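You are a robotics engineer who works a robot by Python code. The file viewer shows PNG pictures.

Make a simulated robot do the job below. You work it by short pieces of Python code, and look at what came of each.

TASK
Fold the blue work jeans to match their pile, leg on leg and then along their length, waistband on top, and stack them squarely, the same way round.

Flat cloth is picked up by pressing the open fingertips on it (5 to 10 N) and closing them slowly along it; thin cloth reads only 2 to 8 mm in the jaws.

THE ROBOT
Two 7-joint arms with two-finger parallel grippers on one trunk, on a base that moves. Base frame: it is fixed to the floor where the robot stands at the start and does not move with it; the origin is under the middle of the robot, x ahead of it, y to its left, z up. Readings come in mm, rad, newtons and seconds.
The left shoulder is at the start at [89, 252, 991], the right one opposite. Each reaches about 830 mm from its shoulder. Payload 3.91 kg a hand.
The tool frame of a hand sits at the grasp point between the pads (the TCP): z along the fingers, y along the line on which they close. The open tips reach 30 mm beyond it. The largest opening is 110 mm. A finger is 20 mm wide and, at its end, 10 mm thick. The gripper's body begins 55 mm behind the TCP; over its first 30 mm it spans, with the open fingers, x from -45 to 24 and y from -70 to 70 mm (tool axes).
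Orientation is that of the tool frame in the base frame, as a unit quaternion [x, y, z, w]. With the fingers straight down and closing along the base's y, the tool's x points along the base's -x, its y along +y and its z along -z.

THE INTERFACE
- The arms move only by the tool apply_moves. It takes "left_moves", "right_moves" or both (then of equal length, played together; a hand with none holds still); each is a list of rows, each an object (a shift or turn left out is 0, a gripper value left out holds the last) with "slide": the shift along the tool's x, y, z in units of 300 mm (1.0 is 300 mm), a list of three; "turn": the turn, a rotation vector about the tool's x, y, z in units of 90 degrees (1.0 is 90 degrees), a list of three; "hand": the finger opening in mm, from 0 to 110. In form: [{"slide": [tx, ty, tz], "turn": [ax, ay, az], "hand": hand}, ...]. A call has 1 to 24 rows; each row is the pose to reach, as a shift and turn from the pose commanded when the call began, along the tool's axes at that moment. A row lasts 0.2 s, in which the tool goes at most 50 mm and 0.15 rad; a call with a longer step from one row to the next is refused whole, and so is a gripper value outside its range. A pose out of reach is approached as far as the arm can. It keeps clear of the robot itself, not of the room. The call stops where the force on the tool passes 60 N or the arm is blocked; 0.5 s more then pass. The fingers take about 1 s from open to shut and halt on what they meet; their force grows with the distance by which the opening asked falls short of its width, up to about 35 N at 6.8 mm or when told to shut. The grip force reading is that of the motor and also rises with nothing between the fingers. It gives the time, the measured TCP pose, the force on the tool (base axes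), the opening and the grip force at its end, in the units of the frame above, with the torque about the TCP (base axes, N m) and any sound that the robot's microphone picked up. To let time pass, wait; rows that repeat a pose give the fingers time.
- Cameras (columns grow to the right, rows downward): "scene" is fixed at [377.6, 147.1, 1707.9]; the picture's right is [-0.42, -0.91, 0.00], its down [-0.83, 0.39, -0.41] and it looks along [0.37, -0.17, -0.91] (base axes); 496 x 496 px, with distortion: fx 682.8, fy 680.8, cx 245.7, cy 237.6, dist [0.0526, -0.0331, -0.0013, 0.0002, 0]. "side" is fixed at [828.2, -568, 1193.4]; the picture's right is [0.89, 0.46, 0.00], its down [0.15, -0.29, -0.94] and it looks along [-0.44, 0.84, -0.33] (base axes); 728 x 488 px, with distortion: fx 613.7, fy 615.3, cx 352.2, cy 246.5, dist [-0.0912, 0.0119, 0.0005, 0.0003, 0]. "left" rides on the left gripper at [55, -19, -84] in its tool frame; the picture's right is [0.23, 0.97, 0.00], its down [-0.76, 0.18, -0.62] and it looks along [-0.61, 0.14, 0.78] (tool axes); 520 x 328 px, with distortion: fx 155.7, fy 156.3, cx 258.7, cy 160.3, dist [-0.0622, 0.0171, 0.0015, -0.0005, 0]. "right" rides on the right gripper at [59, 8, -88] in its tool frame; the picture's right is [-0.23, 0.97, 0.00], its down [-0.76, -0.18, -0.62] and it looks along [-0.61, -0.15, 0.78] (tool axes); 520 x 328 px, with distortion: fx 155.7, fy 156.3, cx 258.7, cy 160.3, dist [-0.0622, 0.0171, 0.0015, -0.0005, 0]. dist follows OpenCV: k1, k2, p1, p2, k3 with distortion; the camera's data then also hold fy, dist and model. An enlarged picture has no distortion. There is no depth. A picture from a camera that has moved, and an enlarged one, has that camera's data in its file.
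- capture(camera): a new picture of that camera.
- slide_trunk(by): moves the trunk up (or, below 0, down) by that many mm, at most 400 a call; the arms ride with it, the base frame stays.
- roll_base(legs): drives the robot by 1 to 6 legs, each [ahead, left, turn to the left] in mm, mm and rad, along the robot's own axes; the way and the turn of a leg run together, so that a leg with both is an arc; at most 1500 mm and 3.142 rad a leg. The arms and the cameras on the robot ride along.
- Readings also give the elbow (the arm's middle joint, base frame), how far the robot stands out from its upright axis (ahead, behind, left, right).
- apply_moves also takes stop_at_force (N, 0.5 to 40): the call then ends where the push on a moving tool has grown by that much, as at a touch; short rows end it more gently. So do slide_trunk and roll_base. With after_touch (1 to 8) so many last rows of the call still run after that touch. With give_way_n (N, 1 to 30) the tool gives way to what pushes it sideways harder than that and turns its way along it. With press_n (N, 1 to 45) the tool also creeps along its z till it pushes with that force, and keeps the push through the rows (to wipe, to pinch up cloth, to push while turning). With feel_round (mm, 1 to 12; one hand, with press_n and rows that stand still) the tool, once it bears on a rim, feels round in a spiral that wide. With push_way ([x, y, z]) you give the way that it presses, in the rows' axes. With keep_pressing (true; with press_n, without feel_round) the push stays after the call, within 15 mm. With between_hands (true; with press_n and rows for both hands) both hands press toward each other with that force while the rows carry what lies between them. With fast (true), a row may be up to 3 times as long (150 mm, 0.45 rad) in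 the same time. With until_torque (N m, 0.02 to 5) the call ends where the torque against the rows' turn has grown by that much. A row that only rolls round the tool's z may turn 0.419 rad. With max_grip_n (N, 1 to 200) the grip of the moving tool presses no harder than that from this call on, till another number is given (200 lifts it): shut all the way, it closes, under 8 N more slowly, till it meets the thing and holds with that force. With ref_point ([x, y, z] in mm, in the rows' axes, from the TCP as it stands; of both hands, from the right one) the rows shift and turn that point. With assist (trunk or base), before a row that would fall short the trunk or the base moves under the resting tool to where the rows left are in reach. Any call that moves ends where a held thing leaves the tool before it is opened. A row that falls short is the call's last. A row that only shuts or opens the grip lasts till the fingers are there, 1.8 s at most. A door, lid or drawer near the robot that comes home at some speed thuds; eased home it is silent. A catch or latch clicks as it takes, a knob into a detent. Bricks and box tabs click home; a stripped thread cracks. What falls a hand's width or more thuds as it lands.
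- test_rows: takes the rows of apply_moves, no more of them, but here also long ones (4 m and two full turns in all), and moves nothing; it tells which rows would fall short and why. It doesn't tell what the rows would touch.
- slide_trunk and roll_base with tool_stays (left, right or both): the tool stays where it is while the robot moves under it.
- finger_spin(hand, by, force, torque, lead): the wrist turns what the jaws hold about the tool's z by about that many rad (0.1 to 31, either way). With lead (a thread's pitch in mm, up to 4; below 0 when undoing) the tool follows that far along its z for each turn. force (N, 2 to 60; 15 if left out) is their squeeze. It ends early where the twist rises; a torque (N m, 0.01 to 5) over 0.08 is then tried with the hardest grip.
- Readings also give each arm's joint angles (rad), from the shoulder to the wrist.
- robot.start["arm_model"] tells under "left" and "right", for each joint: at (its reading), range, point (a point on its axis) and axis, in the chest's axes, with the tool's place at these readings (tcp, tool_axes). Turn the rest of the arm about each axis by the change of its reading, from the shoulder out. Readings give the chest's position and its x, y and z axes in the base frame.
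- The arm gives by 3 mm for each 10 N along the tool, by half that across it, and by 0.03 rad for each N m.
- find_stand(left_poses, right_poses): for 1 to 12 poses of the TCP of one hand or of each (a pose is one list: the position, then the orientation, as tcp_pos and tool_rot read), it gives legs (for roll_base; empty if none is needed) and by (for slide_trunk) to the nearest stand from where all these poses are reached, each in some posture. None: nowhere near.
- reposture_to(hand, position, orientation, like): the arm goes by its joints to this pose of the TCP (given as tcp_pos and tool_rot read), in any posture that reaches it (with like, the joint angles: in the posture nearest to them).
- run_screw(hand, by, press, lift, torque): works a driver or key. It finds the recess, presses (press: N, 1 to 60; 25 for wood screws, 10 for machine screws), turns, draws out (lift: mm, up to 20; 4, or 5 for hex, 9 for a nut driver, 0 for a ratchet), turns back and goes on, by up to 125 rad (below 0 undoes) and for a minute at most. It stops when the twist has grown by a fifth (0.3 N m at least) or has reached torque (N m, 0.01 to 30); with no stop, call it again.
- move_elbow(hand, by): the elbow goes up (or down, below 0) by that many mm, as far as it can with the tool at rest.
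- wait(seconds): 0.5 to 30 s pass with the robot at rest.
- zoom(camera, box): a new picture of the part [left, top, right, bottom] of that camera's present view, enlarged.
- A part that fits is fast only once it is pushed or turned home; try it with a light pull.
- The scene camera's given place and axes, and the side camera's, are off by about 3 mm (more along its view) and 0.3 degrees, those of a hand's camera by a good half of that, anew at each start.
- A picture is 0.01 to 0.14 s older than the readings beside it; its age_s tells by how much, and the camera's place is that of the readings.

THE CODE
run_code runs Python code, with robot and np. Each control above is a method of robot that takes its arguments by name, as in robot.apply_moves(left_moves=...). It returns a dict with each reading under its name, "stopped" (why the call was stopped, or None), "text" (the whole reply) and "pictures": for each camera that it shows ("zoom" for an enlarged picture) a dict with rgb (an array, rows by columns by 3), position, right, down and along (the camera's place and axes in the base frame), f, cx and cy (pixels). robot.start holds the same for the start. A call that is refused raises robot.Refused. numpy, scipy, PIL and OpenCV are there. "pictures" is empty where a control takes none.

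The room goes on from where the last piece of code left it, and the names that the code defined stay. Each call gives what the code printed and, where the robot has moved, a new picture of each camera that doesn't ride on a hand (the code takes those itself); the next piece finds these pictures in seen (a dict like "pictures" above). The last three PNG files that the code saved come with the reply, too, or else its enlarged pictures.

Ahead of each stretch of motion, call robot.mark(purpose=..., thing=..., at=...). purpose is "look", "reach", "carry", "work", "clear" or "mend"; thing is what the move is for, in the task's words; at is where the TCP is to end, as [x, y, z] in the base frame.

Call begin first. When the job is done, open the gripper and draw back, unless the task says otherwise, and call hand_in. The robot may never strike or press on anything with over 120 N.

Request:
begin()

```text
The code runs in /workdir/runs/start0.
time_s: 0.0
left_tcp_pos: [447.5, 239.8, 1043.2]
left_tool_rot: [0.0, 1.0, 0.002, -0.001]
left_ft_force: [0.0, 0.0, 0.0]
left_torque: [0.0, 0.0, 0.0]
left_width: 110.0
left_grasp_force: 0.0
left_joint angles: [2.581, 0.831, -1.29, 1.855, -1.131, 2.018, -1.979]
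left_elbow: [315.3, 478.1, 1089.9]
right_tcp_pos: [335.3, -139.0, 1033.3]
right_tool_rot: [-0.003, 1.0, 0.002, 0.0]
right_ft_force: [0.0, 0.0, 0.0]
right_torque: [0.0, 0.0, 0.0]
right_width: 110.0
right_grasp_force: 0.1
right_joint angles: [2.445, 0.565, -0.988, 2.157, -0.956, 2.004, -1.353]
right_elbow: [371.2, -409.0, 1077.9]
trunk travel left (down, up): [-250.0, 264.0]
robot x, y, heading: [-1.4, 0.3, 0.002]
stands out: [500.0, 320.0, 550.0, 490.0]
chest position: [73.0, -0.1, 1003.0]
chest axes: [[0.8068, 0.0, -0.5908], [0.0, 1.0, 0.0], [0.5908, 0.0, 0.8068]]
at 0 s; pictures: scene, side
```

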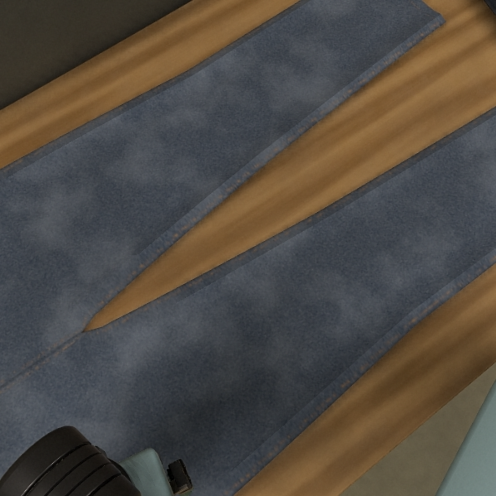

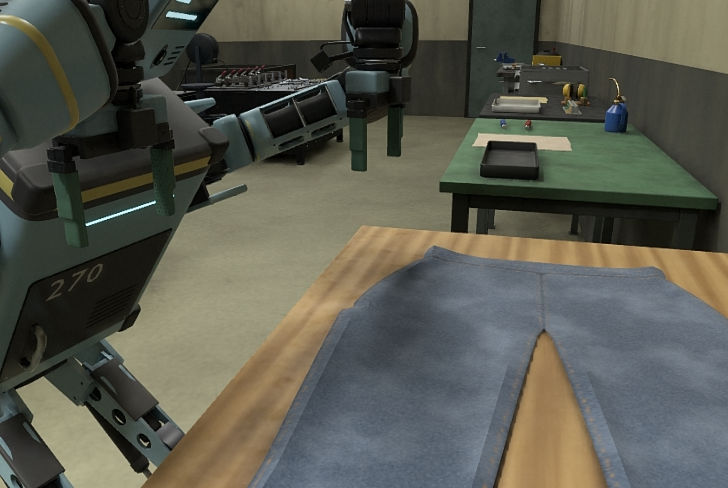

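```python
from PIL import Image
print(robot.start.keys())
for k,v in robot.start.items():
    if k not in('pictures','text'): print(k,v)
for c in ['left','right']:
    r=robot.capture(camera=c)
    p=r['pictures'][c]
    print({k:v for k,v in p.items() if k!='rgb'})
    Image.fromarray(p['rgb']).resize((1040,656),Image.LANCZOS).save(f'{c}.png')
for c,p in robot.start['pictures'].items(): print(c,{k:v for k,v in p.items() if k!='rgb'})
```

```text
dict_keys(['stopped', 'text', 'time_s', 'left_tcp_pos', 'left_tool_rot', 'left_ft_force', 'left_torque', 'left_width', 'left_grasp_force', 'left_joint angles', 'left_elbow', 'right_tcp_pos', 'right_tool_rot', 'right_ft_force', 'right_torque', 'right_width', 'right_grasp_force', 'right_joint angles', 'right_elbow', 'trunk travel left (down, up)', 'robot x, y, heading', 'stands out', 'chest position', 'chest axes', 'pictures', 'arm_model'])
stopped None
time_s 0.0
left_tcp_pos [447.5, 239.8, 1043.2]
left_tool_rot [0.0, 1.0, 0.002, -0.001]
left_ft_force [0.0, 0.0, 0.0]
left_torque [0.0, 0.0, 0.0]
left_width 110.0
left_grasp_force 0.0
left_joint angles [2.581, 0.831, -1.29, 1.855, -1.131, 2.018, -1.979]
left_elbow [315.3, 478.1, 1089.9]
right_tcp_pos [335.3, -139.0, 1033.3]
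right_tool_rot [-0.003, 1.0, 0.002, 0.0]
right_ft_force [0.0, 0.0, 0.0]
right_torque [0.0, 0.0, 0.0]
right_width 110.0
right_grasp_force 0.1
right_joint angles [2.445, 0.565, -0.988, 2.157, -0.956, 2.004, -1.353]
right_elbow [371.2, -409.0, 1077.9]
trunk travel left (down, up) [-250.0, 264.0]
robot x, y, heading [-1.4, 0.3, 0.002]
stands out [500.0, 320.0, 550.0, 490.0]
chest position [73.0, -0.1, 1003.0]
chest axes [[0.8068, 0.0, -0.5908], [0.0, 1.0, 0.0], [0.5908, 0.0, 0.8068]]
arm_model {'left': {'at': [2.58099, 0.83008, -1.28945, 1.85494, -1.13045, 2.0176, -1.97851], 'range': [[-1.15192, 2.96706], [-0.40143, 2.56563], [-2.56563, 2.56563], [0.03491, 2.51327], [-2.86234, 2.86234], [-2.00713, 2.00713], [-3.00197, 3.00197]], 'point': [[20.0, 182.0, 0.0], [20.0, 252.0, 0.0], [55.8, 325.7, 57.1], [143.7, 478.2, 212.6], [158.7, 412.5, 290.2], [166.1, 239.2, 406.8], [198.5, 239.4, 362.4]], 'axis': [[0.0, -1.0, 0.0], [-0.847, 0.0, 0.5317], [-0.3588, -0.738, -0.5715], [0.9226, -0.1874, -0.3372], [-0.0355, 0.8291, -0.5579], [0.7408, 0.3966, 0.5422], [-0.5896, -0.0029, 0.8077]], 'slides': [False, False, False, False, False, False, False], 'tcp': [278.1, 239.8, 253.3], 'tool_axes': [[-0.8077, 0.0, -0.5896], [-0.0017, 1.0, 0.0023], [0.5896, 0.0029, -0.8077]]}, 'right': {'at': [2.44451, 0.56549, -0.98838, 2.15653, -0.95696, 2.00434, -1.3528], 'range': [[-1.15192, 2.96706], [-0.40143, 2.56563], [-2.56563, 2.56563], [0.03491, 2.51327], [-2.86234, 2.86234], [-2.00713, 2.00713], [-3.00197, 3.00197]], 'point': [[20.0, -182.0, 0.0], [20.0, -252.0, 0.0], [74.1, -305.5, 64.6], [196.4, -409.2, 236.3], [167.2, -324.0, 285.9], [81.2, -139.3, 332.3], [113.7, -139.2, 288.0]], 'axis': [[0.0, -1.0, 0.0], [0.7667, 0.0, -0.642], [0.5421, -0.5358, 0.6474], [-0.8295, -0.4644, 0.3102], [-0.4117, 0.8838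, 0.2222], [-0.7863, -0.2212, -0.5769], [0.591, 0.0028, -0.8066]], 'slides': [False, False, False, False, False, False, False], 'tcp': [193.5, -138.8, 179.1], 'tool_axes': [[-0.8066, -0.0051, -0.591], [-0.0058, 1.0, -0.0007], [0.591, 0.0028, -0.8066]]}}
{'position': array([ 391.4,  221.1, 1126.9]), 'right': array([-2.262e-01,  9.741e-01,  6.000e-04]), 'down': array([0.7612, 0.1764, 0.6241]), 'along': array([ 0.6079,  0.1417, -0.7814]), 'f': 155.7, 'cx': 258.7, 'cy': 160.3, 'fy': 156.3, 'dist': array([-0.0622,  0.0171,  0.0015, -0.0005,  0.    ]), 'model': 'radial', 'age_s': 0.051}
{'position': array([ 276.4, -131.4, 1121.9]), 'right': array([0.2275, 0.9738, 0.0043]), 'down': array([ 0.7615, -0.1806,  0.6225]), 'along': array([ 0.6069, -0.1383, -0.7826]), 'f': 155.7, 'cx': 258.7, 'cy': 160.3, 'fy': 156.3, 'dist': array([-0.0622,  0.0171,  0.0015, -0.0005,  0.    ]), 'model': 'radial', 'age_s': 0.032}
scene {'position': array([ 377.6,  147.1, 1707.9]), 'right': array([-0.4231, -0.9061,  0.    ]), 'down': array([-0.8273,  0.3863, -0.4079]), 'along': array([ 0.3696, -0.1726, -0.913 ]), 'f': 682.8, 'cx': 245.7, 'cy': 237.6, 'fy': 680.8, 'dist': array([ 0.0526, -0.0331, -0.0013,  0.0002,  0.    ]), 'model': 'radial', 'age_s': 0.081}
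right {'position': array([ 276.4, -131.4, 1121.9]), 'right': array([0.2275, 0.9738, 0.0043]), 'down': array([ 0.7615, -0.1806,  0.6225]), 'along': array([ 0.6069, -0.1383, -0.7826]), 'f': 155.7, 'cx': 258.7, 'cy': 160.3, 'fy': 156.3, 'dist': array([-0.0622,  0.0171,  0.0015, -0.0005,  0.    ]), 'model': 'radial', 'age_s': 0.032}
left {'position': array([ 391.4,  221.1, 1126.9]), 'right': array([-2.262e-01,  9.741e-01,  6.000e-04]), 'down': array([0.7612, 0.1764, 0.6241]), 'along': array([ 0.6079,  0.1417, -0.7814]), 'f': 155.7, 'cx': 258.7, 'cy': 160.3, 'fy': 156.3, 'dist': array([-0.0622,  0.0171,  0.0015, -0.0005,  0.    ]), 'model': 'radial', 'age_s': 0.051}
side {'position': array([ 828.2, -568. , 1193.4]), 'right': array([0.8876, 0.4606, 0.    ]), 'down': array([ 0.1508, -0.2906, -0.9449]), 'along': array([-0.4352,  0.8386, -0.3275]), 'f': 613.7, 'cx': 352.2, 'cy': 246.5, 'fy': 615.3, 'dist': array([-0.0912,  0.0119,  0.0005,  0.0003,  0.    ]), 'model': 'radial', 'age_s': 0.091}
at 0 s; pictures: left.png, right.png
```

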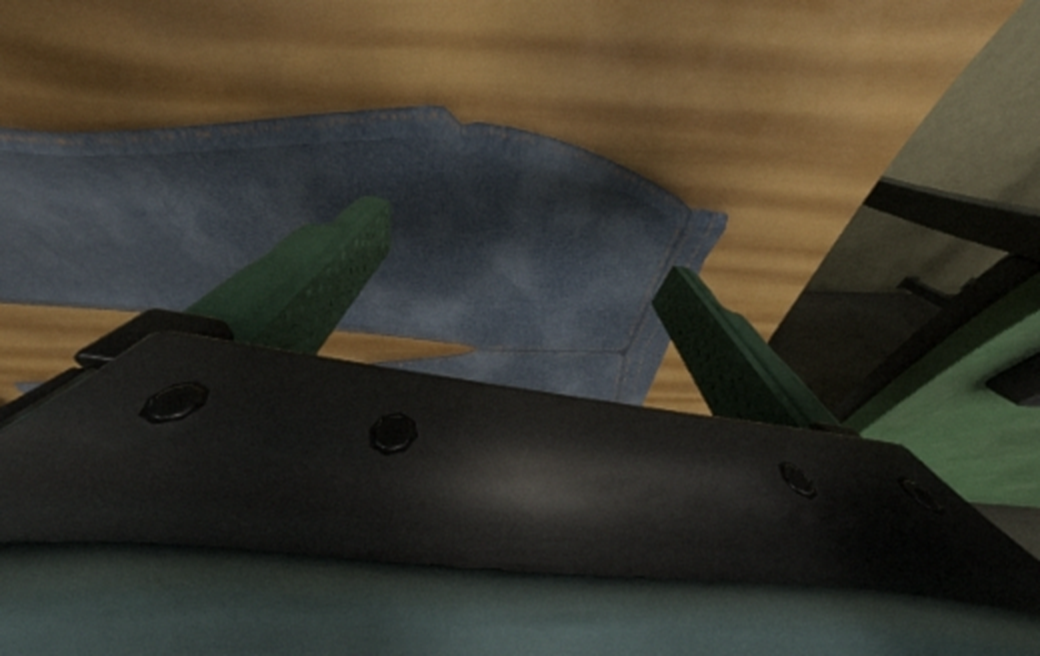

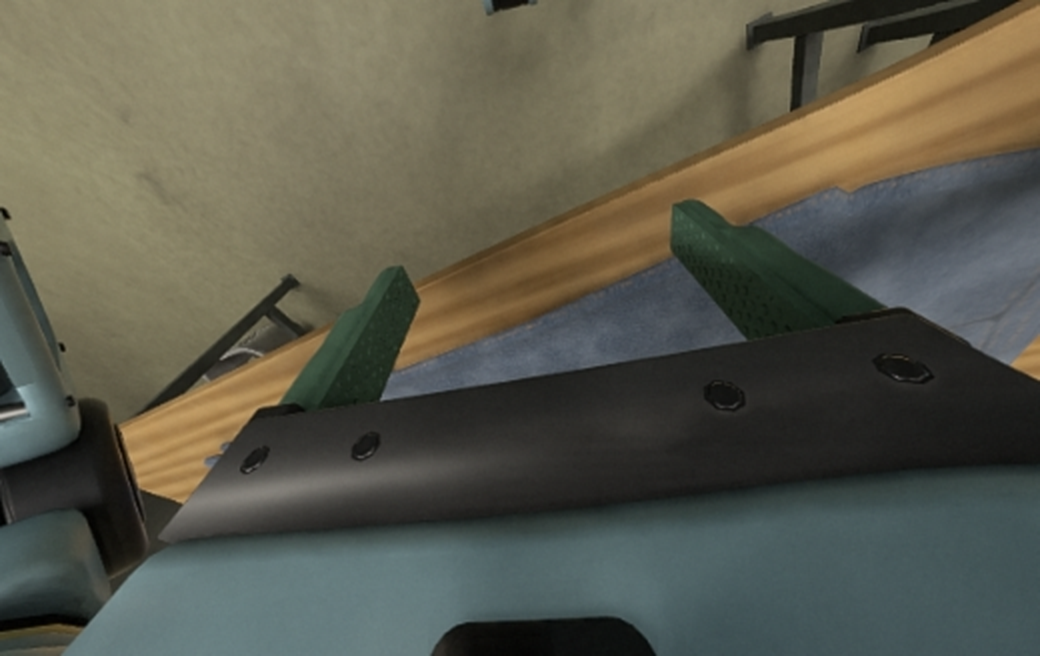

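```python
import cv2
from scipy.spatial.transform import Rotation as Rot
def K(p): return np.array([[p['f'],0,p['cx']],[0,p.get('fy',p['f']),p['cy']],[0,0,1.]])
def D(p): return np.array(p.get('dist',np.zeros(5)),float)
def Rm(p): return np.array([p['right'],p['down'],p['along']],float)
def ray(p,uv):
    n=cv2.undistortPointsIter(np.array([[uv]],float),K(p),D(p),None,None,(3,100,1e-9))[0,0]
    d=Rm(p).T@np.array([n[0],n[1],1]); return np.array(p['position'],float),d/np.linalg.norm(d)
def onz(p,uv,z):
    o,d=ray(p,uv); return o+d*(z-o[2])/d[2]
def tri(*obs):
    A=np.zeros((3,3));b=np.zeros(3);rs=[]
    for p,uv in obs:
        o,d=ray(p,uv);M=np.eye(3)-np.outer(d,d);A+=M;b+=M@o;rs.append((o,M))
    x=np.linalg.solve(A,b);return x,[round(float(np.linalg.norm(M@(x-o))),1) for o,M in rs]
def proj(p,X):
    X=np.asarray(X,float);c=(X-np.array(p['position']))@Rm(p).T
    z=c[...,2];x=c[...,0]/z;y=c[...,1]/z;k1,k2,p1,p2,k3=D(p);r2=x*x+y*y
    s=1+k1*r2+k2*r2*r2+k3*r2**3
    u=x*s+2*p1*x*y+p2*(r2+2*x*x);v=y*s+p1*(r2+2*y*y)+2*p2*x*y
    k=K(p);uv=np.stack([u*k[0,0]+k[0,2],v*k[1,1]+k[1,2]],-1)
    bad=(z<=0)|(r2>(8 if p['f']<200 else 1.2))
    uv[bad]=-1e4
    return uv
def top(p,z,xr=(200,1200),yr=(-1000,700),s=1.0,grid=100,name=None):
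    # up = +x, left = +y
    xs=np.arange(xr[1],xr[0],-s);ys=np.arange(yr[1],yr[0],-s)
    Y,X=np.meshgrid(ys,xs);P=np.stack([X,Y,np.full_like(X,z,dtype=float)],-1)
    uv=proj(p,P).astype(np.float32)
    im=cv2.remap(np.ascontiguousarray(p['rgb']),uv[...,0],uv[...,1],cv2.INTER_CUBIC)
    if grid:
        ov=im.copy()
        for x in range(int(np.ceil(xr[0]/grid))*grid,int(xr[1])+1,grid):
            r=int((xr[1]-x)/s);cv2.line(ov,(0,r),(im.shape[1],r),(255,255,255),1)
        for y in range(int(np.ceil(yr[0]/grid))*grid,int(yr[1])+1,grid):
            c=int((yr[1]-y)/s);cv2.line(ov,(c,0),(c,im.shape[0]),(255,255,255),1)
        im=cv2.addWeighted(im,.75,ov,.25,0)
        for x in range(int(np.ceil(xr[0]/grid))*grid,int(xr[1])+1,grid):
            r=int((xr[1]-x)/s);cv2.putText(im,str(x),(2,r-2),0,.42,(255,255,0),1)
        for y in range(int(np.ceil(yr[0]/grid))*grid,int(yr[1])+1,grid):
            c=int((yr[1]-y)/s);cv2.putText(im,str(y),(c+2,12),0,.42,(0,255,255),1)
    if name: Image.fromarray(im).save(name)
    return im
P0=robot.start['pictures']
print(tri((P0['scene'],(85,331)),(P0['side'],(543,331))))
print(tri((P0['scene'],(85,331)),(P0['side'],(543,331)),(P0['left'],(237,175))))
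print(tri((P0['side'],(434,246)),(P0['left'],(363,107))))
print(tri((P0['side'],(343,310)),(P0['left'],(222,53))))
z=tri((P0['scene'],(85,331)),(P0['side'],(543,331)))[0][2]
top(P0['scene'],z,s=1.5,name='a.png');top(P0['side'],z,s=1.5,name='b.png');top(P0['right'],z,s=1.5,name='c.png')
```

```text
(array([711.50832415, 234.36569303, 802.46826614]), [1.5, 1.5])
(array([711.28986042, 232.84971506, 802.75367508]), [1.7, 2.1, 1.8])
(array([456.24279127, 465.00288068, 812.75791806]), [9.2, 9.2])
(array([427.52521813, 164.97177413, 803.64754333]), [4.3, 4.3])
at 0 s; pictures: a.png, b.png, c.png
```

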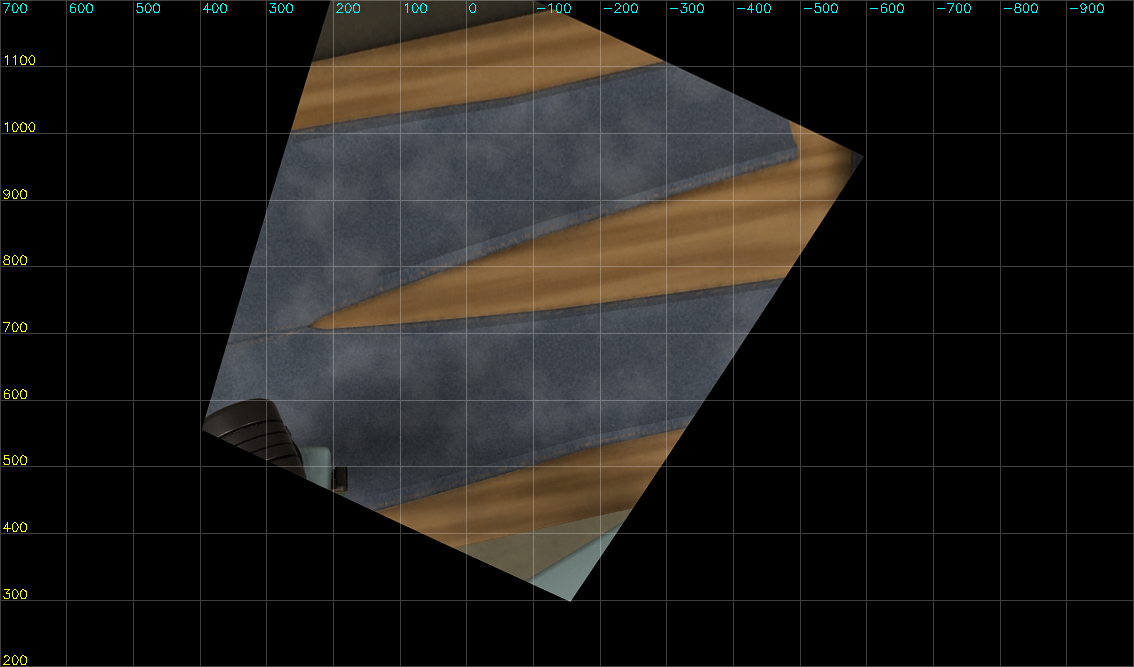

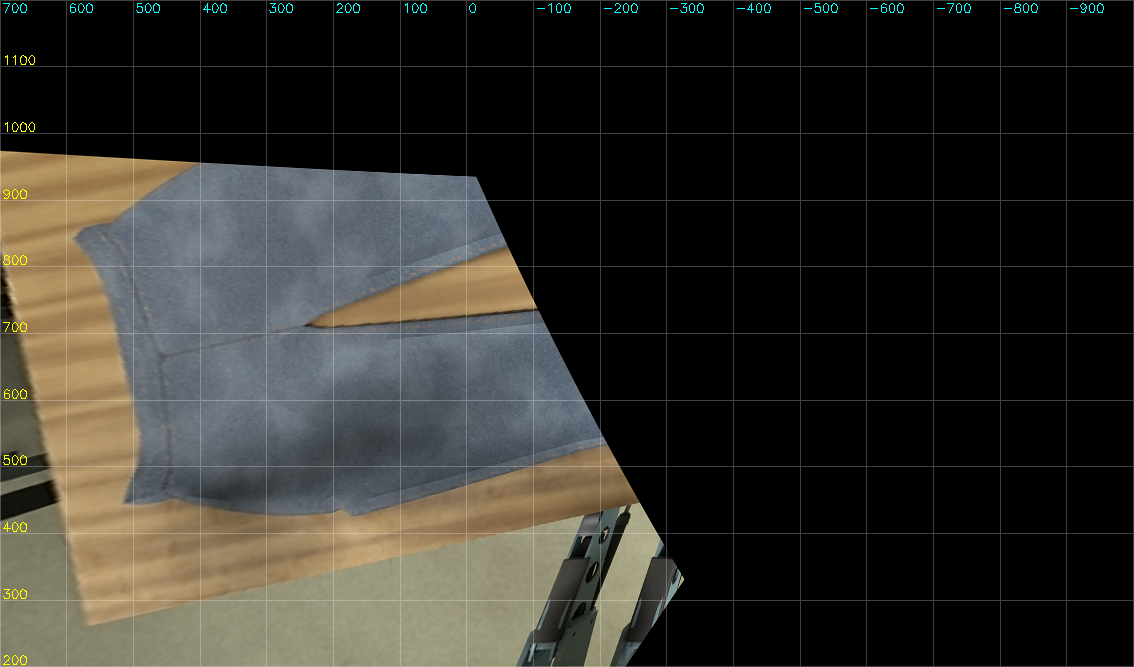

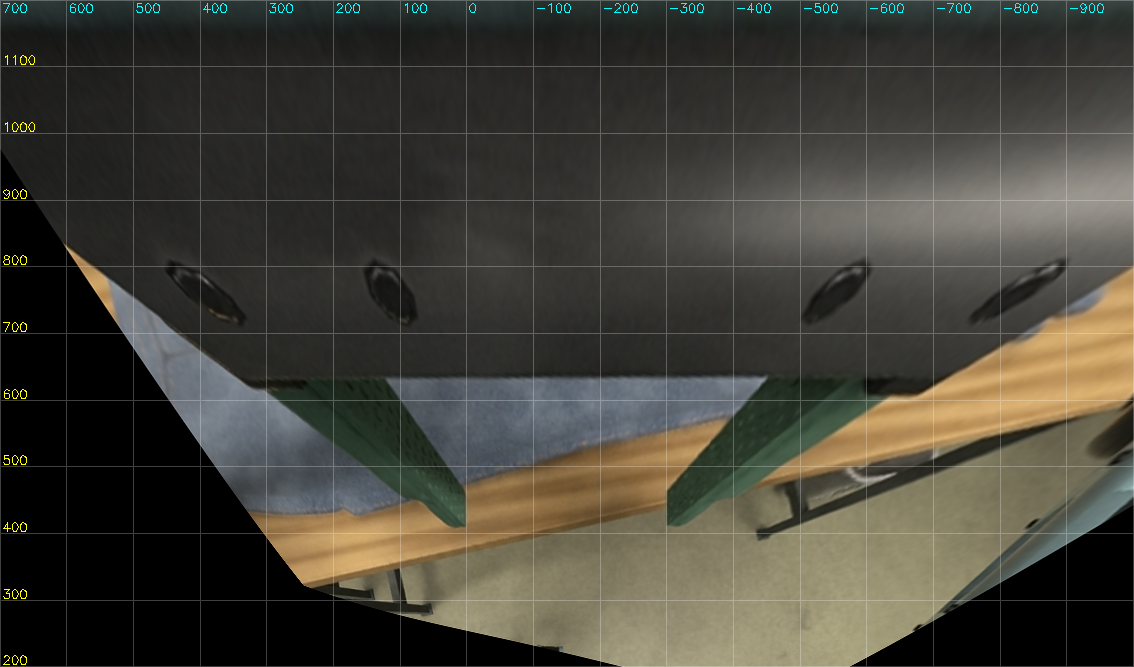

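```python
def zm(c,box,name):
    r=robot.zoom(camera=c,box=box);p=r['pictures']['zoom'];Image.fromarray(p['rgb']).save(name);print(p['rgb'].shape,{k:v for k,v in p.items() if k!='rgb'});return p
z1=zm('scene',[400,0,496,96],'a.png')
z2=zm('right',[40,170,160,280],'b.png')
z3=zm('side',[300,200,728,400],'c.png')
```

```text
(496, 496, 3) {'position': array([ 377.6,  147.1, 1707.9]), 'right': array([-0.4231, -0.9061,  0.    ]), 'down': array([-0.8273,  0.3863, -0.4079]), 'along': array([ 0.3696, -0.1726, -0.913 ]), 'f': 3548.9, 'cx': -794.3, 'cy': 1226.5, 'age_s': 0.081}
(327, 520, 3) {'position': array([ 276.4, -131.4, 1121.9]), 'right': array([0.2275, 0.9738, 0.0043]), 'down': array([ 0.7615, -0.1806,  0.6225]), 'along': array([ 0.6069, -0.1383, -0.7826]), 'f': 440.0, 'cx': 728.5, 'cy': -27.4, 'age_s': 0.032}
(485, 728, 3) {'position': array([ 828.2, -568. , 1193.4]), 'right': array([0.8876, 0.4606, 0.    ]), 'down': array([ 0.1508, -0.2906, -0.9449]), 'along': array([-0.4352,  0.8386, -0.3275]), 'f': 1006.4, 'cx': 86.1, 'cy': 151.4, 'age_s': 0.091}
at 0 s; pictures: a.png, b.png, c.png
```

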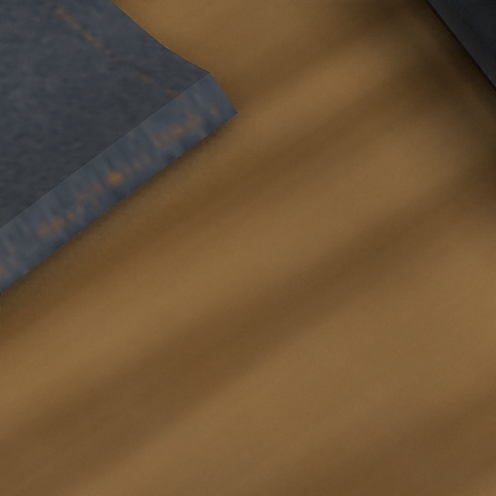

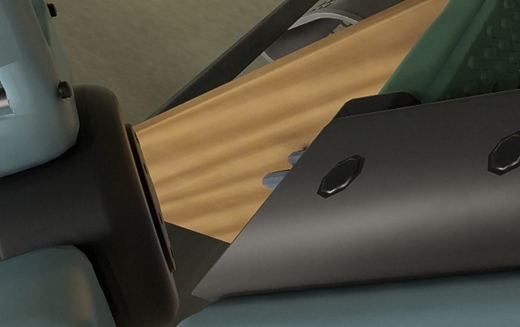

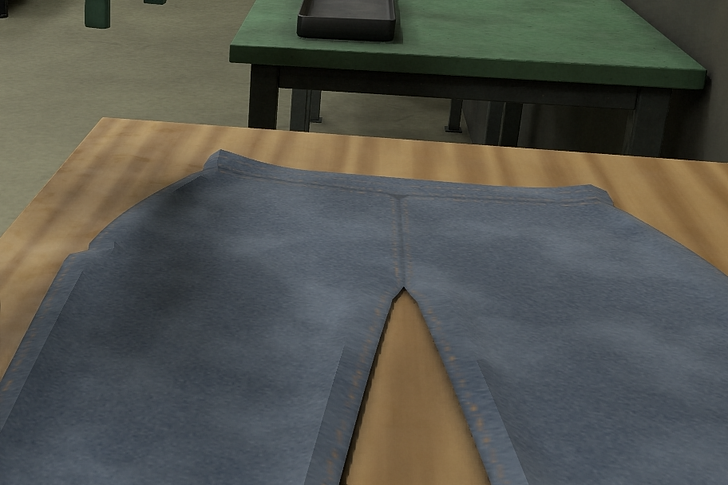

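```python
z4=zm('side',[0,60,300,488],'a.png')
def ony(p,uv,y):
    o,d=ray(p,uv); return o+d*(y-o[1])/d[1]
for uv in [(135,325),(172,232),(185,435),(108,343),(150,470),(225,135),(245,188),(95,345)]:
    print(uv,[ony(P0['side'],uv,y).round() for y in (0,80,150)])
for uv in [(362,226),(143,487),(727,255)]: print(onz(P0['side'],uv,800).round())
for uv in [(495,363),(340,495),(0,108),(192,0)]: print(onz(P0['scene'],uv,800).round())
top(P0['left'],802,xr=(200,800),yr=(-300,700),s=1,name='b.png')
z5=zm('right',[180,0,330,80],'c.png')
```

```text
(485, 728, 3) {'position': array([ 828.2, -568. , 1193.4]), 'right': array([0.8876, 0.4606, 0.    ]), 'down': array([ 0.1508, -0.2906, -0.9449]), 'along': array([-0.4352,  0.8386, -0.3275]), 'f': 667.8, 'cx': 433.7, 'cy': 211.0, 'age_s': 0.091}
(135, 325) [array([172.,   0., 792.]), array([ 80.,  80., 735.]), array([ -1., 150., 686.])]
(172, 232) [array([266.,   0., 949.]), array([187.,  80., 915.]), array([118., 150., 885.])]
(185, 435) [array([248.,   0., 625.]), array([166.,  80., 545.]), array([ 95., 150., 475.])]
(108, 343) [array([106.,   0., 745.]), array([  4.,  80., 682.]), array([-85., 150., 627.])]
(150, 470) [array([159.,   0., 524.]), array([ 64.,  80., 430.]), array([-18., 150., 347.])]
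(225, 135) [array([ 365.,    0., 1083.]), array([ 300.,   80., 1067.]), array([ 243.,  150., 1054.])]
(245, 188) [array([ 391.,    0., 1022.]), array([329.,  80., 998.]), array([275., 150., 977.])]
(95, 345) [array([ 74.,   0., 733.]), array([-33.,  80., 669.]), array([-126.,  150.,  612.])]
[262. 569. 800.]
[ 446. -255.  800.]
[976. 731. 800.]
[ 437. -248.  800.]
[378.  18. 800.]
[1112.  232.  800.]
[1189. -130.  800.]
(327, 520, 3) {'position': array([ 276.4, -131.4, 1121.9]), 'right': array([0.2275, 0.9738, 0.0043]), 'down': array([ 0.7615, -0.1806,  0.6225]), 'along': array([ 0.6069, -0.1383, -0.7826]), 'f': 508.5, 'cx': 272.3, 'cy': 574.0, 'age_s': 0.032}
at 0 s; pictures: a.png, b.png, c.png
```

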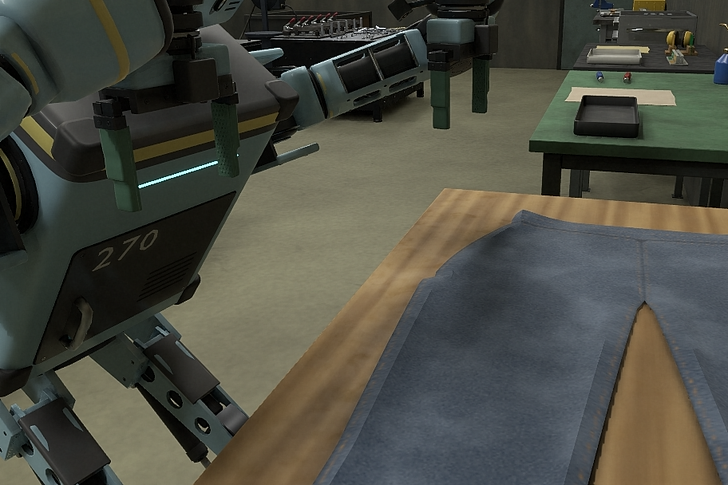

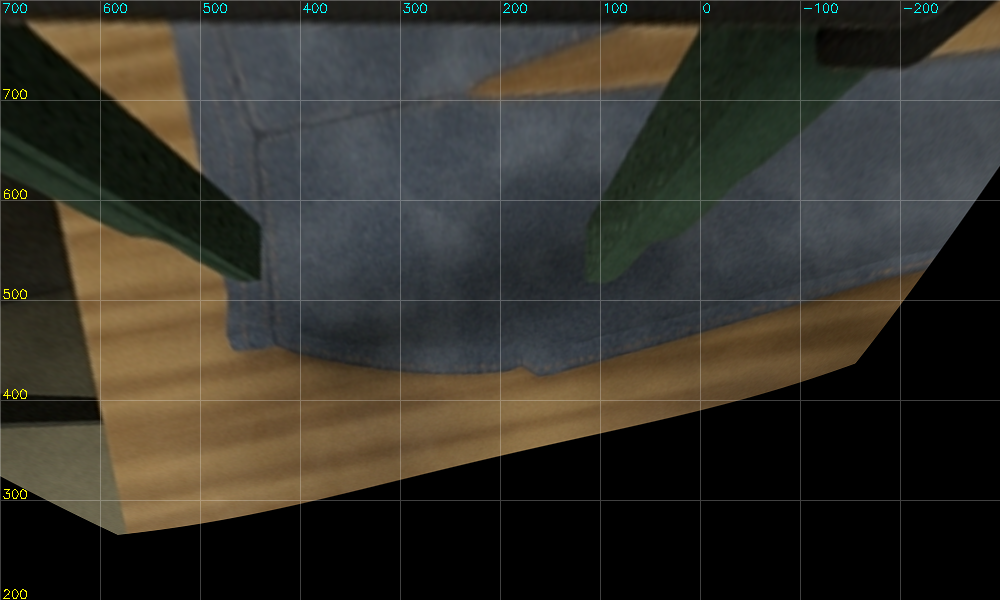

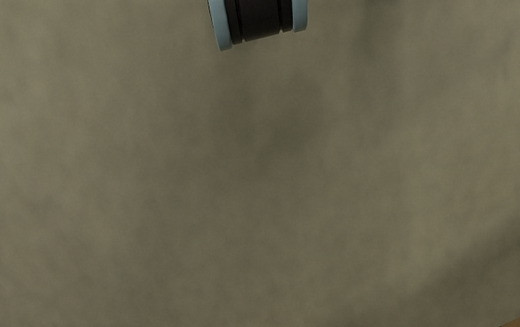

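```python
TH=0.215
RT=Rot.from_euler('z',TH).as_matrix()
def W(p): return RT@np.asarray(p,float)      # table frame (n ahead, v left, z) -> base
def T(p): return RT.T@np.asarray(p,float)
def topT(p,z,nr=(300,1200),vr=(-1200,600),s=1.5,grid=100,name=None,gain=1.0):
    q=dict(p);q['position']=T(p['position'])
    for k in('right','down','along'): q[k]=T(p[k])
    if gain!=1: q['rgb']=np.clip(p['rgb'].astype(float)*gain,0,255).astype(np.uint8)
    return top(q,z,nr,vr,s,grid,name)
def onT(p,uv,z): return T(onz(p,uv,z)).round(1)
pr=P0['right']
print('knee',[onT(pr,(256,6),z) for z in (400,500,600)])
for uv in [(145,138),(149,141),(374,24),(375,12),(404,55),(432,20)]: print(uv,onT(pr,uv,0),onT(pr,uv,300))
print('edge',[onT(pr,uv,800) for uv in [(60,213),(92,252),(68,246),(210,139),(500,2)]])
a=topT(P0['scene'],802);b=topT(P0['side'],802);
m=(a.astype(int).sum(2)<200)[...,None]&(np.arange(a.shape[1])[None,:,None]<420)
Image.fromarray(np.where(m,b,a)).save('a.png')
z6=zm('right',[60,120,180,220],'b.png')
```

```text
knee [array([ 151.8, -150.8,  400. ]), array([ 164.3, -155.9,  500. ]), array([ 176.8, -161. ,  600. ])]
(145, 138) [  414.8 -1329.8     0. ] [  368.6 -1024.3   300. ]
(149, 141) [  451.4 -1322.6     0. ] [  395.4 -1019.    300. ]
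(374, 24) [446.2 441.4   0. ] [391.6 273.3 300. ]
(375, 12) [394.6 446.8   0. ] [353.8 277.3 300. ]
(404, 55) [684.9 612.8   0. ] [566.5 398.8 300. ]
(432, 20) [567.  732.8   0. ] [480.1 486.7 300. ]
edge [array([  374. , -1094.1,   800. ]), array([  651.2, -1379.4,   800. ]), array([  552.1, -1405.7,   800. ]), array([ 364.5, -373.3,  800. ]), array([358.3, 153.8, 800. ])]
(327, 520, 3) {'position': array([ 276.4, -131.4, 1121.9]), 'right': array([0.2275, 0.9738, 0.0043]), 'down': array([ 0.7615, -0.1806,  0.6225]), 'along': array([ 0.6069, -0.1383, -0.7826]), 'f': 484.0, 'cx': 711.1, 'cy': 133.6, 'age_s': 0.032}
at 0 s; pictures: a.png, b.png
```

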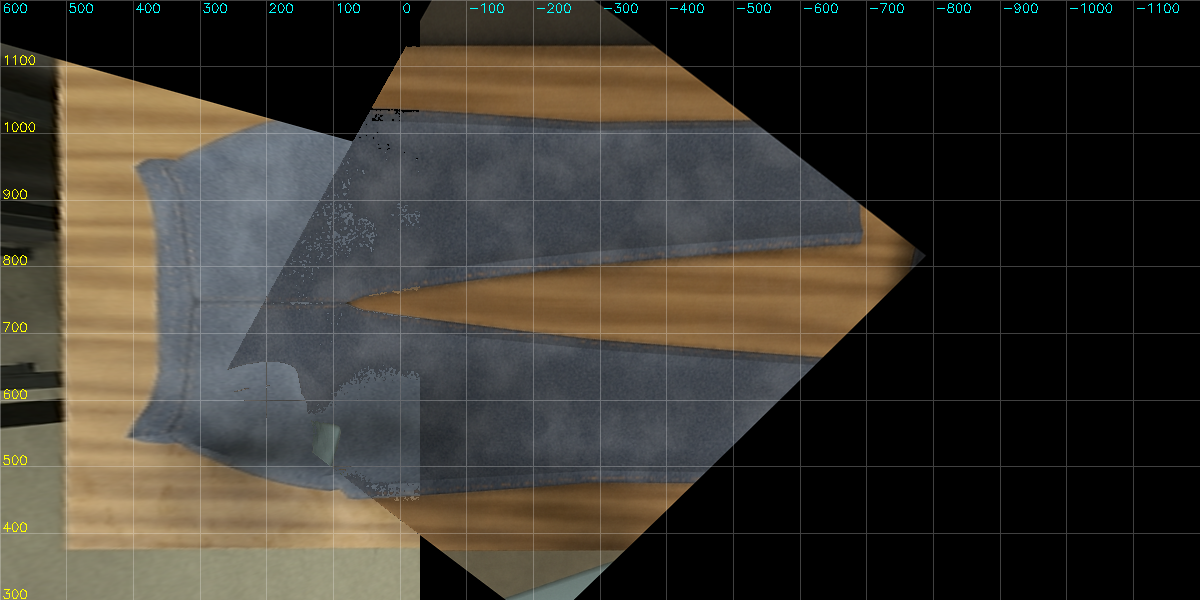

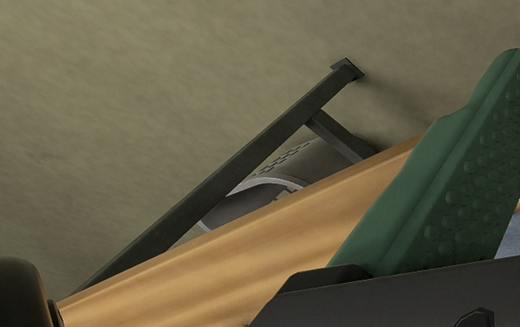

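```python
from scipy.spatial.transform import Slerp
from scipy.interpolate import PchipInterpolator
S=dict(robot.start)
def upd(r,quiet=False):
    global S
    S.update({k:v for k,v in r.items() if k!='pictures'})
    if not quiet: st()
    return r
def st():
    print('t',S['time_s'],'stopped',S['stopped'],'base',T(list(S['robot x, y, heading'][:2])+[0])[:2].round(1),S['robot x, y, heading'][2],'chest',T(S['chest position']).round())
    for h in('left','right'):
        R=RT.T@Rot.from_quat(S[h+'_tool_rot']).as_matrix()
        print(' ',h,T(S[h+'_tcp_pos']).round(1),'z',R[:,2].round(2),'y',R[:,1].round(2),'F',T(S[h+'_ft_force']).round(1),'w',S[h+'_width'],'g',S[h+'_grasp_force'],'elb',T(S[h+'_elbow']).round(),'q',np.round(S[h+'_joint angles'],2))
R0=np.array([[-1,0,0],[0,1,0],[0,0,-1.]])
def ori(tilt=0,yaw=0,roll=0):
    # table frame; tilt: fingers lean ahead about the closing line; yaw to the left; roll: lean sideways
    return (Rot.from_euler('z',yaw,degrees=True)*Rot.from_euler('y',-tilt,degrees=True)*Rot.from_euler('x',roll,degrees=True)).as_matrix()@R0
def pose(h):
    return T(S[h+'_tcp_pos']),RT.T@Rot.from_quat(S[h+'_tool_rot']).as_matrix()
def row(p0,Ra,p,R,w=None):
    d={'slide':(Ra.T@(np.asarray(p)-p0)/300).tolist(),'turn':(Rot.from_matrix(Ra.T@R).as_rotvec()/(np.pi/2)).tolist()}
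    if w is not None: d['hand']=float(np.clip(w,0,110))
    return d
def bq(p,R): return list(W(p))+list(Rot.from_matrix(RT@R).as_quat())
def leg_to(n,v,head=TH):
    x,y,h=S['robot x, y, heading'];d=W([n,v,0])[:2]-np.array([x,y]);th=head-h
    a=h+th/2;c,s=np.cos(a),np.sin(a);k=1/np.sinc(th/2/np.pi)
    return [float((c*d[0]+s*d[1])*k),float((-s*d[0]+c*d[1])*k),float(th)]
for t in (30,45,55):
    print(t,robot.find_stand(left_poses=[bq([985,230,825],ori(t))],right_poses=[bq([990,-560,825],ori(t))])['text'][:300])
print(leg_to(185,-130))
```

```text
30 legs: [[375.0, -150.0, 0.0], [0.0, 0.0, 0.262]]
by: 100.0
45 legs: [[300.0, -75.0, 0.0], [0.0, 0.0, 0.262]]
by: 0.0
55 legs: [[300.0, -75.0, 0.0], [0.0, 0.0, 0.262]]
by: 0.0
[199.5068860860275, -110.25631997682079, 0.213]
at 0 s; pictures: scene, side
```

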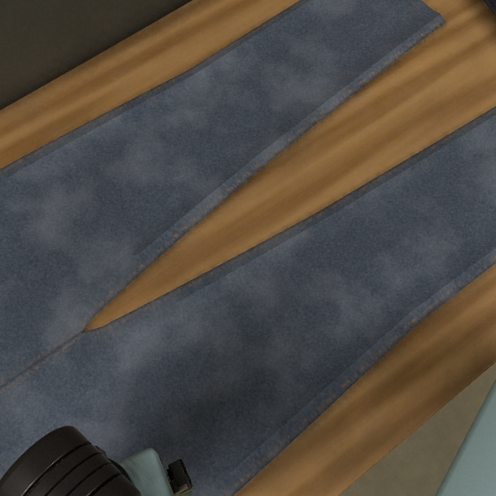

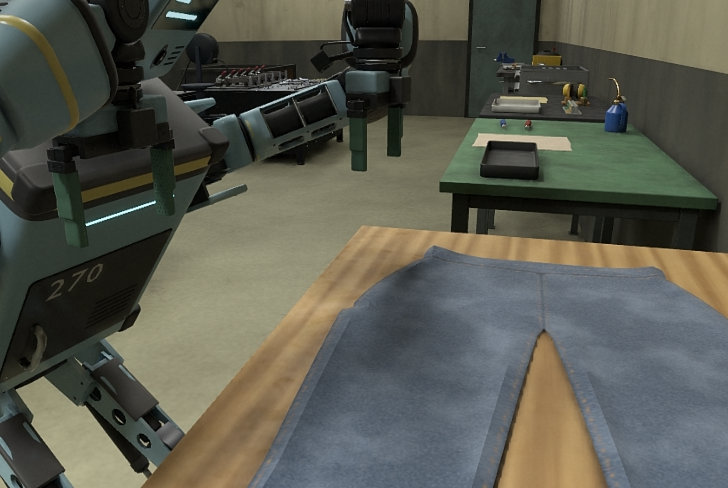

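```python
from scipy.optimize import least_squares
AM=robot.start['arm_model']
print({k:(v if k!='text' else None) for k,v in AM.items() if k not in('left','right')})
def fk(h,q,pts=False):
    m=AM[h];R=np.eye(3);t=np.zeros(3);out=[]
    for i in range(7):
        a=np.array(m['axis'][i]);a=a/np.linalg.norm(a);p=np.array(m['point'][i])
        out.append(R@p+t)
        Ri=Rot.from_rotvec(a*(q[i]-m['at'][i])).as_matrix()
        t=t+R@(p-Ri@p);R=R@Ri
    P=R@np.array(m['tcp'])+t;Rt=R@np.array(m['tool_axes']).T
    return (P,Rt,out) if pts else (P,Rt)
CH=np.array(robot.start['chest axes']).T
print(CH@fk('left',AM['left']['at'])[0]+robot.start['chest position'],(CH@fk('left',AM['left']['at'])[1]).round(2))
def ik(h,p,R,base,q0=None,dz=0):
    # base (n,v) square to the table
    c=np.array([base[0]+74.4,base[1],1003+dz]);pc=CH.T@(np.asarray(p)-c);Rc=CH.T@R
    rg=np.array(AM[h]['range']);q0=np.array(AM[h]['at'] if q0 is None else q0);q0=np.clip(q0,rg[:,0]+.03,rg[:,1]-.03)
    def f(q):
        P,Rt=fk(h,q);return np.r_[P-pc,200*Rot.from_matrix(Rt@Rc.T).as_rotvec(),0.3*(q-q0)]
    s=least_squares(f,q0,bounds=(rg[:,0]+.02,rg[:,1]-.02))
    return s.x,float(np.linalg.norm(s.fun[:6]))
for bn in (185,215,240):
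  for t in (35,45,55):
    for yaw in (0,15):
        a=ik('left',[985,230,822],ori(t,yaw),(bn,-165));b=ik('right',[995,-560,822],ori(t,-yaw),(bn,-165))
        print(bn,t,yaw,round(a[1],1),a[0].round(2),round(b[1],1),b[0].round(2))
```

```text
{}
[ 447.02072  239.7     1043.06096] [[-1. -0. -0.]
 [ 0.  1.  0.]
 [ 0.  0. -1.]]
185 35 0 0.0 [ 2.18  0.59 -1.57  0.75 -1.69  0.95 -2.95] 2.5 [ 2.22  0.55 -1.69  0.67 -1.57  0.9  -2.98]
185 35 15 0.0 [ 2.21  0.56 -1.66  0.78 -1.82  0.99 -2.56] 0.0 [ 2.19  0.5  -1.6   0.66 -1.84  0.99 -2.63]
185 45 0 0.0 [ 2.15  0.71 -1.58  0.98 -1.85  0.76 -2.75] 0.0 [ 2.11  0.67 -1.49  0.89 -1.87  0.78 -2.82]
185 45 15 0.0 [ 2.19  0.66 -1.67  1.   -2.07  0.87 -2.31] 0.0 [ 2.17  0.62 -1.62  0.92 -2.07  0.86 -2.37]
185 55 0 0.0 [ 2.09  0.78 -1.57  1.11 -2.1   0.59 -2.53] 0.0 [ 2.07  0.75 -1.52  1.04 -2.08  0.59 -2.59]
185 55 15 0.0 [ 2.13  0.72 -1.63  1.14 -2.38  0.79 -2.08] 0.0 [ 2.12  0.69 -1.62  1.07 -2.36  0.77 -2.11]
215 35 0 0.0 [ 2.18  0.73 -1.57  1.02 -1.78  0.97 -2.79] 0.0 [ 2.14  0.69 -1.47  0.94 -1.81  0.99 -2.85]
215 35 15 0.0 [ 2.21  0.69 -1.64  1.04 -1.92  1.03 -2.42] 0.0 [ 2.18  0.65 -1.57  0.96 -1.94  1.05 -2.47]
215 45 0 0.0 [ 2.14  0.82 -1.57  1.19 -1.95  0.79 -2.62] 0.0 [ 2.09  0.79 -1.48  1.12 -1.97  0.82 -2.68]
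215 45 15 0.0 [ 2.18  0.77 -1.63  1.21 -2.16  0.93 -2.21] 0.0 [ 2.15  0.74 -1.59  1.14 -2.16  0.93 -2.26]
215 55 0 0.0 [ 2.07  0.89 -1.54  1.3  -2.21  0.65 -2.41] 0.0 [ 2.04  0.85 -1.49  1.24 -2.19  0.65 -2.47]
215 55 15 0.0 [ 2.11  0.82 -1.6   1.32 -2.45  0.86 -2.01] 0.0 [ 2.1   0.79 -1.58  1.26 -2.44  0.85 -2.04]
240 35 0 0.0 [ 2.18  0.83 -1.57  1.19 -1.83  0.98 -2.7 ] 0.0 [ 2.12  0.79 -1.46  1.12 -1.87  1.02 -2.75]
240 35 15 0.0 [ 2.21  0.78 -1.63  1.21 -1.98  1.07 -2.34] 0.0 [ 2.17  0.75 -1.55  1.14 -2.    1.09 -2.38]
240 45 0 0.0 [ 2.13  0.9  -1.56  1.33 -2.02  0.82 -2.54] 0.0 [ 2.08  0.87 -1.47  1.28 -2.03  0.85 -2.59]
240 45 15 0.0 [ 2.16  0.85 -1.61  1.35 -2.22  0.97 -2.15] 0.0 [ 2.13  0.82 -1.56  1.3  -2.22  0.98 -2.2 ]
240 55 0 0.0 [ 2.05  0.96 -1.52  1.43 -2.28  0.68 -2.34] 0.0 [ 2.02  0.93 -1.46  1.38 -2.27  0.69 -2.39]
240 55 15 0.0 [ 2.09  0.89 -1.58  1.46 -2.5   0.91 -1.96] 0.0 [ 2.07  0.87 -1.55  1.4  -2.49  0.9  -2.  ]
at 0 s; pictures: none, as the robot has not moved
```

```python
robot.mark(purpose='reach',thing='blue work jeans',at=W([620,-300,1035]).tolist())
r=upd(robot.roll_base(legs=[leg_to(200,-160)]))
print(r['text'][:300])
def cap(c,name=None,sc=2):
    p=robot.capture(camera=c)['pictures'][c]
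    if name: Image.fromarray(p['rgb']).resize((p['rgb'].shape[1]*sc,p['rgb'].shape[0]*sc),Image.LANCZOS).save(name)
    return p
pl1=cap('left','a.png');pr1=cap('right','b.png')
```

```text
t 2.2 stopped None base [ 205.6 -159.2] 0.209 chest [ 276. -160. 1003.]
  left [ 650.8   78.9 1043. ] z [-0.  0. -1.] y [0. 1. 0.] F [-0.1 -0.3  0. ] w 110.0 g 0.0 elb [ 518.  318. 1090.] q [ 2.58  0.83 -1.29  1.86 -1.13  2.02 -1.98]
  right [ 537.9 -299.5 1033. ] z [ 0.  0. -1.] y [-0.  1.  0.] F [ 0.2  0.1 -0.1] w 110.0 g 0.1 elb [ 573. -569. 1078.] q [ 2.44  0.56 -0.99  2.16 -0.96  2.   -1.35]
time_s: 2.2
left_tcp_pos: [619.0, 215.9, 1043.0]
left_tool_rot: [-0.106, 0.994, 0.002, -0.001]
left_ft_force: [0.0, -0.3, 0.0]
left_torque: [0.03, 0.0, 0.0]
left_width: 110.0
left_grasp_force: 0.0
left_joint angles: [2.581, 0.831, -1.29, 1.855, -1.131, 2.018, -1.979]
left_elbow: [437.9, 421.0, 1090.
at 2 s; pictures: scene, side, a.png, b.png
```

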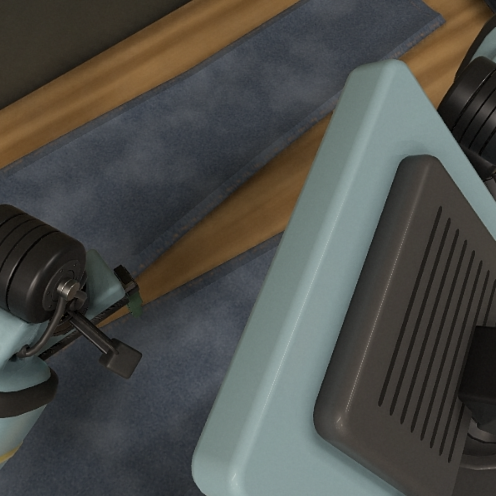

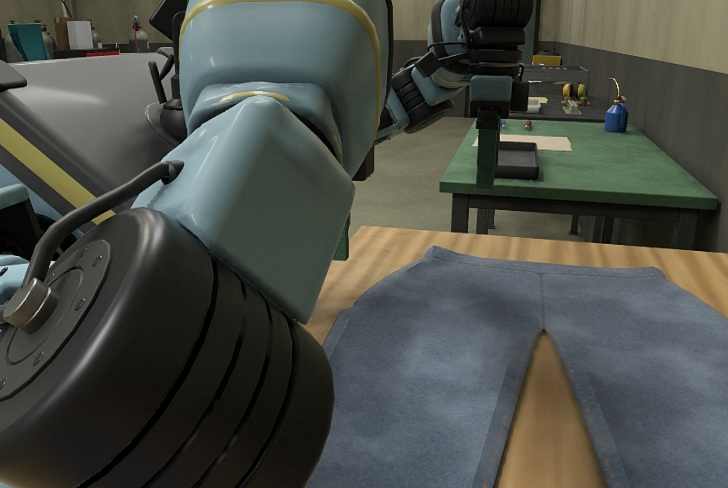

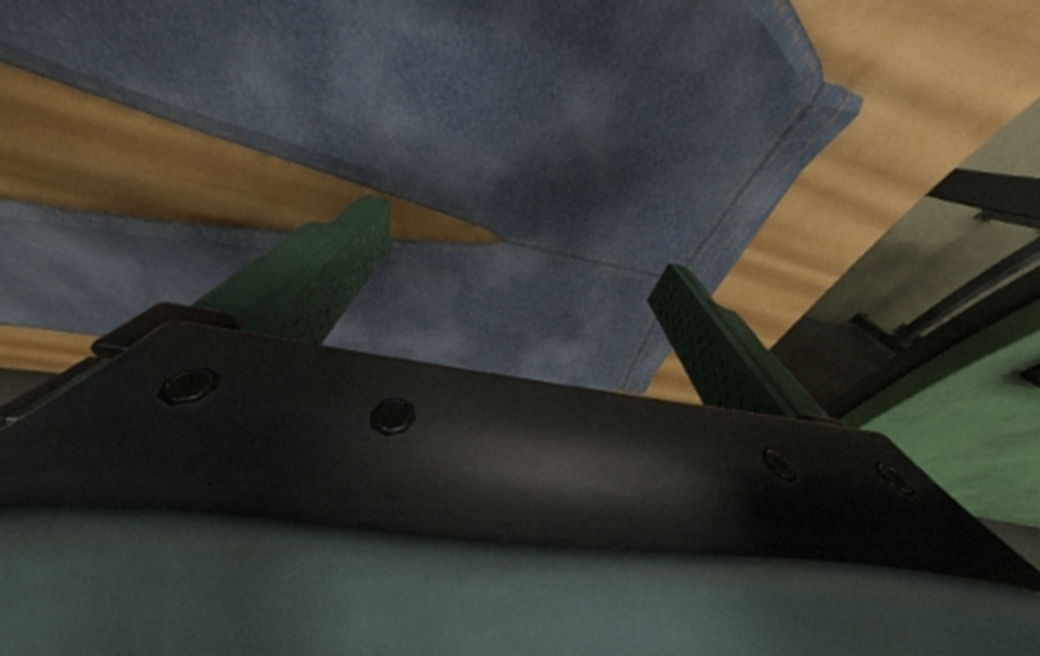

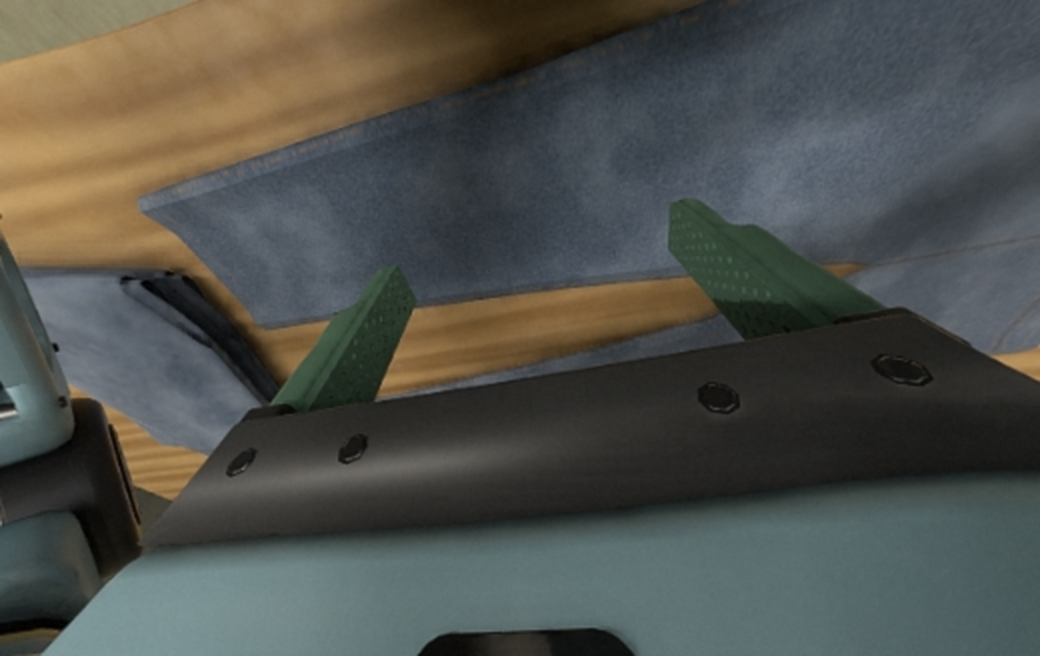

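```python
z7=zm('right',[0,120,160,240],'a.png')
z8=zm('right',[50,125,140,182],'b.png')
im=topT(z7,845,nr=(400,1100),vr=(-1400,-500),s=1,name='c.png',gain=1.4)
```

```text
(327, 520, 3) {'position': array([ 531. , -181.6, 1120.8]), 'right': array([0.0166, 0.9998, 0.0045]), 'down': array([ 0.7824, -0.0158,  0.6226]), 'along': array([ 0.6225, -0.0068, -0.7826]), 'f': 403.6, 'cx': 731.0, 'cy': 110.9, 'age_s': 0.028}
(327, 520, 3) {'position': array([ 531. , -181.6, 1120.8]), 'right': array([0.0166, 0.9998, 0.0045]), 'down': array([ 0.7824, -0.0158,  0.6226]), 'along': array([ 0.6225, -0.0068, -0.7826]), 'f': 824.5, 'cx': 1168.5, 'cy': 204.0, 'age_s': 0.028}
at 2 s; pictures: a.png, b.png, c.png
```

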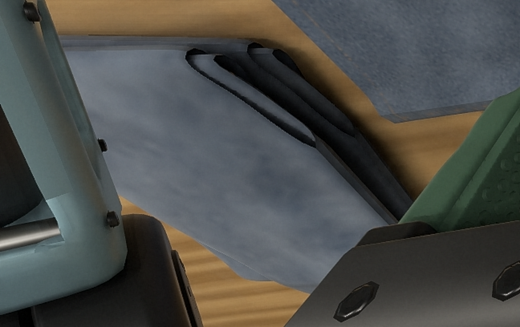

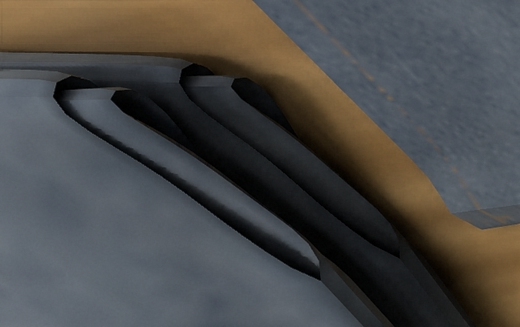

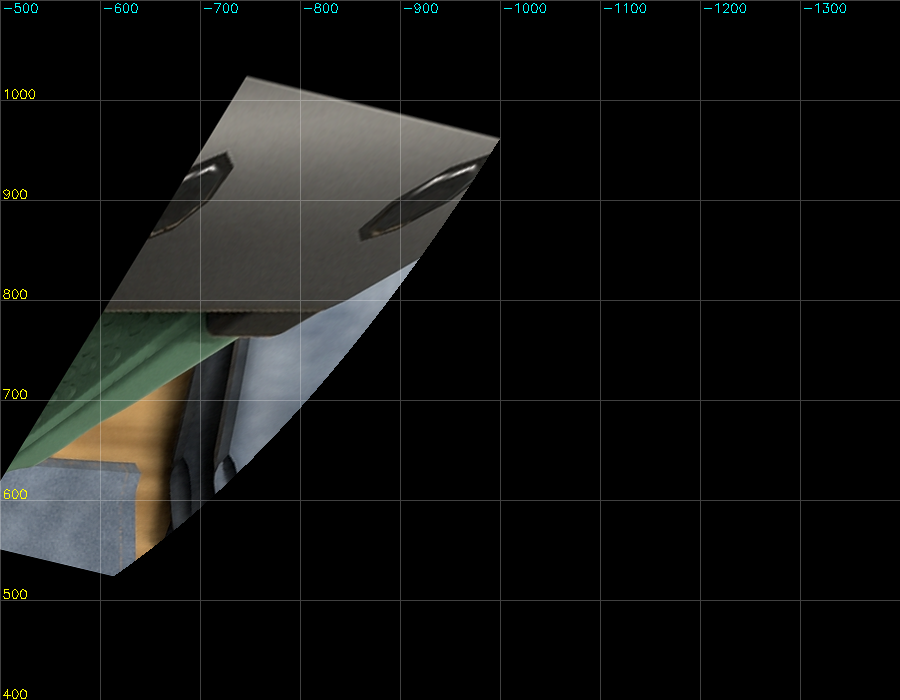

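```python
def proj(p,X):
    X=np.asarray(X,float);c=(X-np.array(p['position']))@Rm(p).T
    z=c[...,2];x=c[...,0]/z;y=c[...,1]/z;k1,k2,p1,p2,k3=D(p);r2=x*x+y*y
    s=1+k1*r2+k2*r2*r2+k3*r2**3
    u=x*s+2*p1*x*y+p2*(r2+2*x*x);v=y*s+p1*(r2+2*y*y)+2*p2*x*y
    k=K(p);uv=np.stack([u*k[0,0]+k[0,2],v*k[1,1]+k[1,2]],-1)
    lim=1e3 if not D(p).any() else (8 if p['f']<200 else 1.2)
    uv[(z<=0)|(r2>lim)]=-1e4
    return uv
im=topT(z7,850,nr=(400,1000),vr=(-1400,-500),s=1,name='a.png',gain=1.4)
im=topT(pr1,802,nr=(350,1000),vr=(-1400,400),s=1.5,name='b.png',gain=1.2)
Image.fromarray(np.clip(z7['rgb'].astype(float)**0.7*7,0,255).astype(np.uint8)).resize((1300,818),Image.LANCZOS).save('c.png')
```

```text
at 2 s; pictures: a.png, b.png, c.png
```

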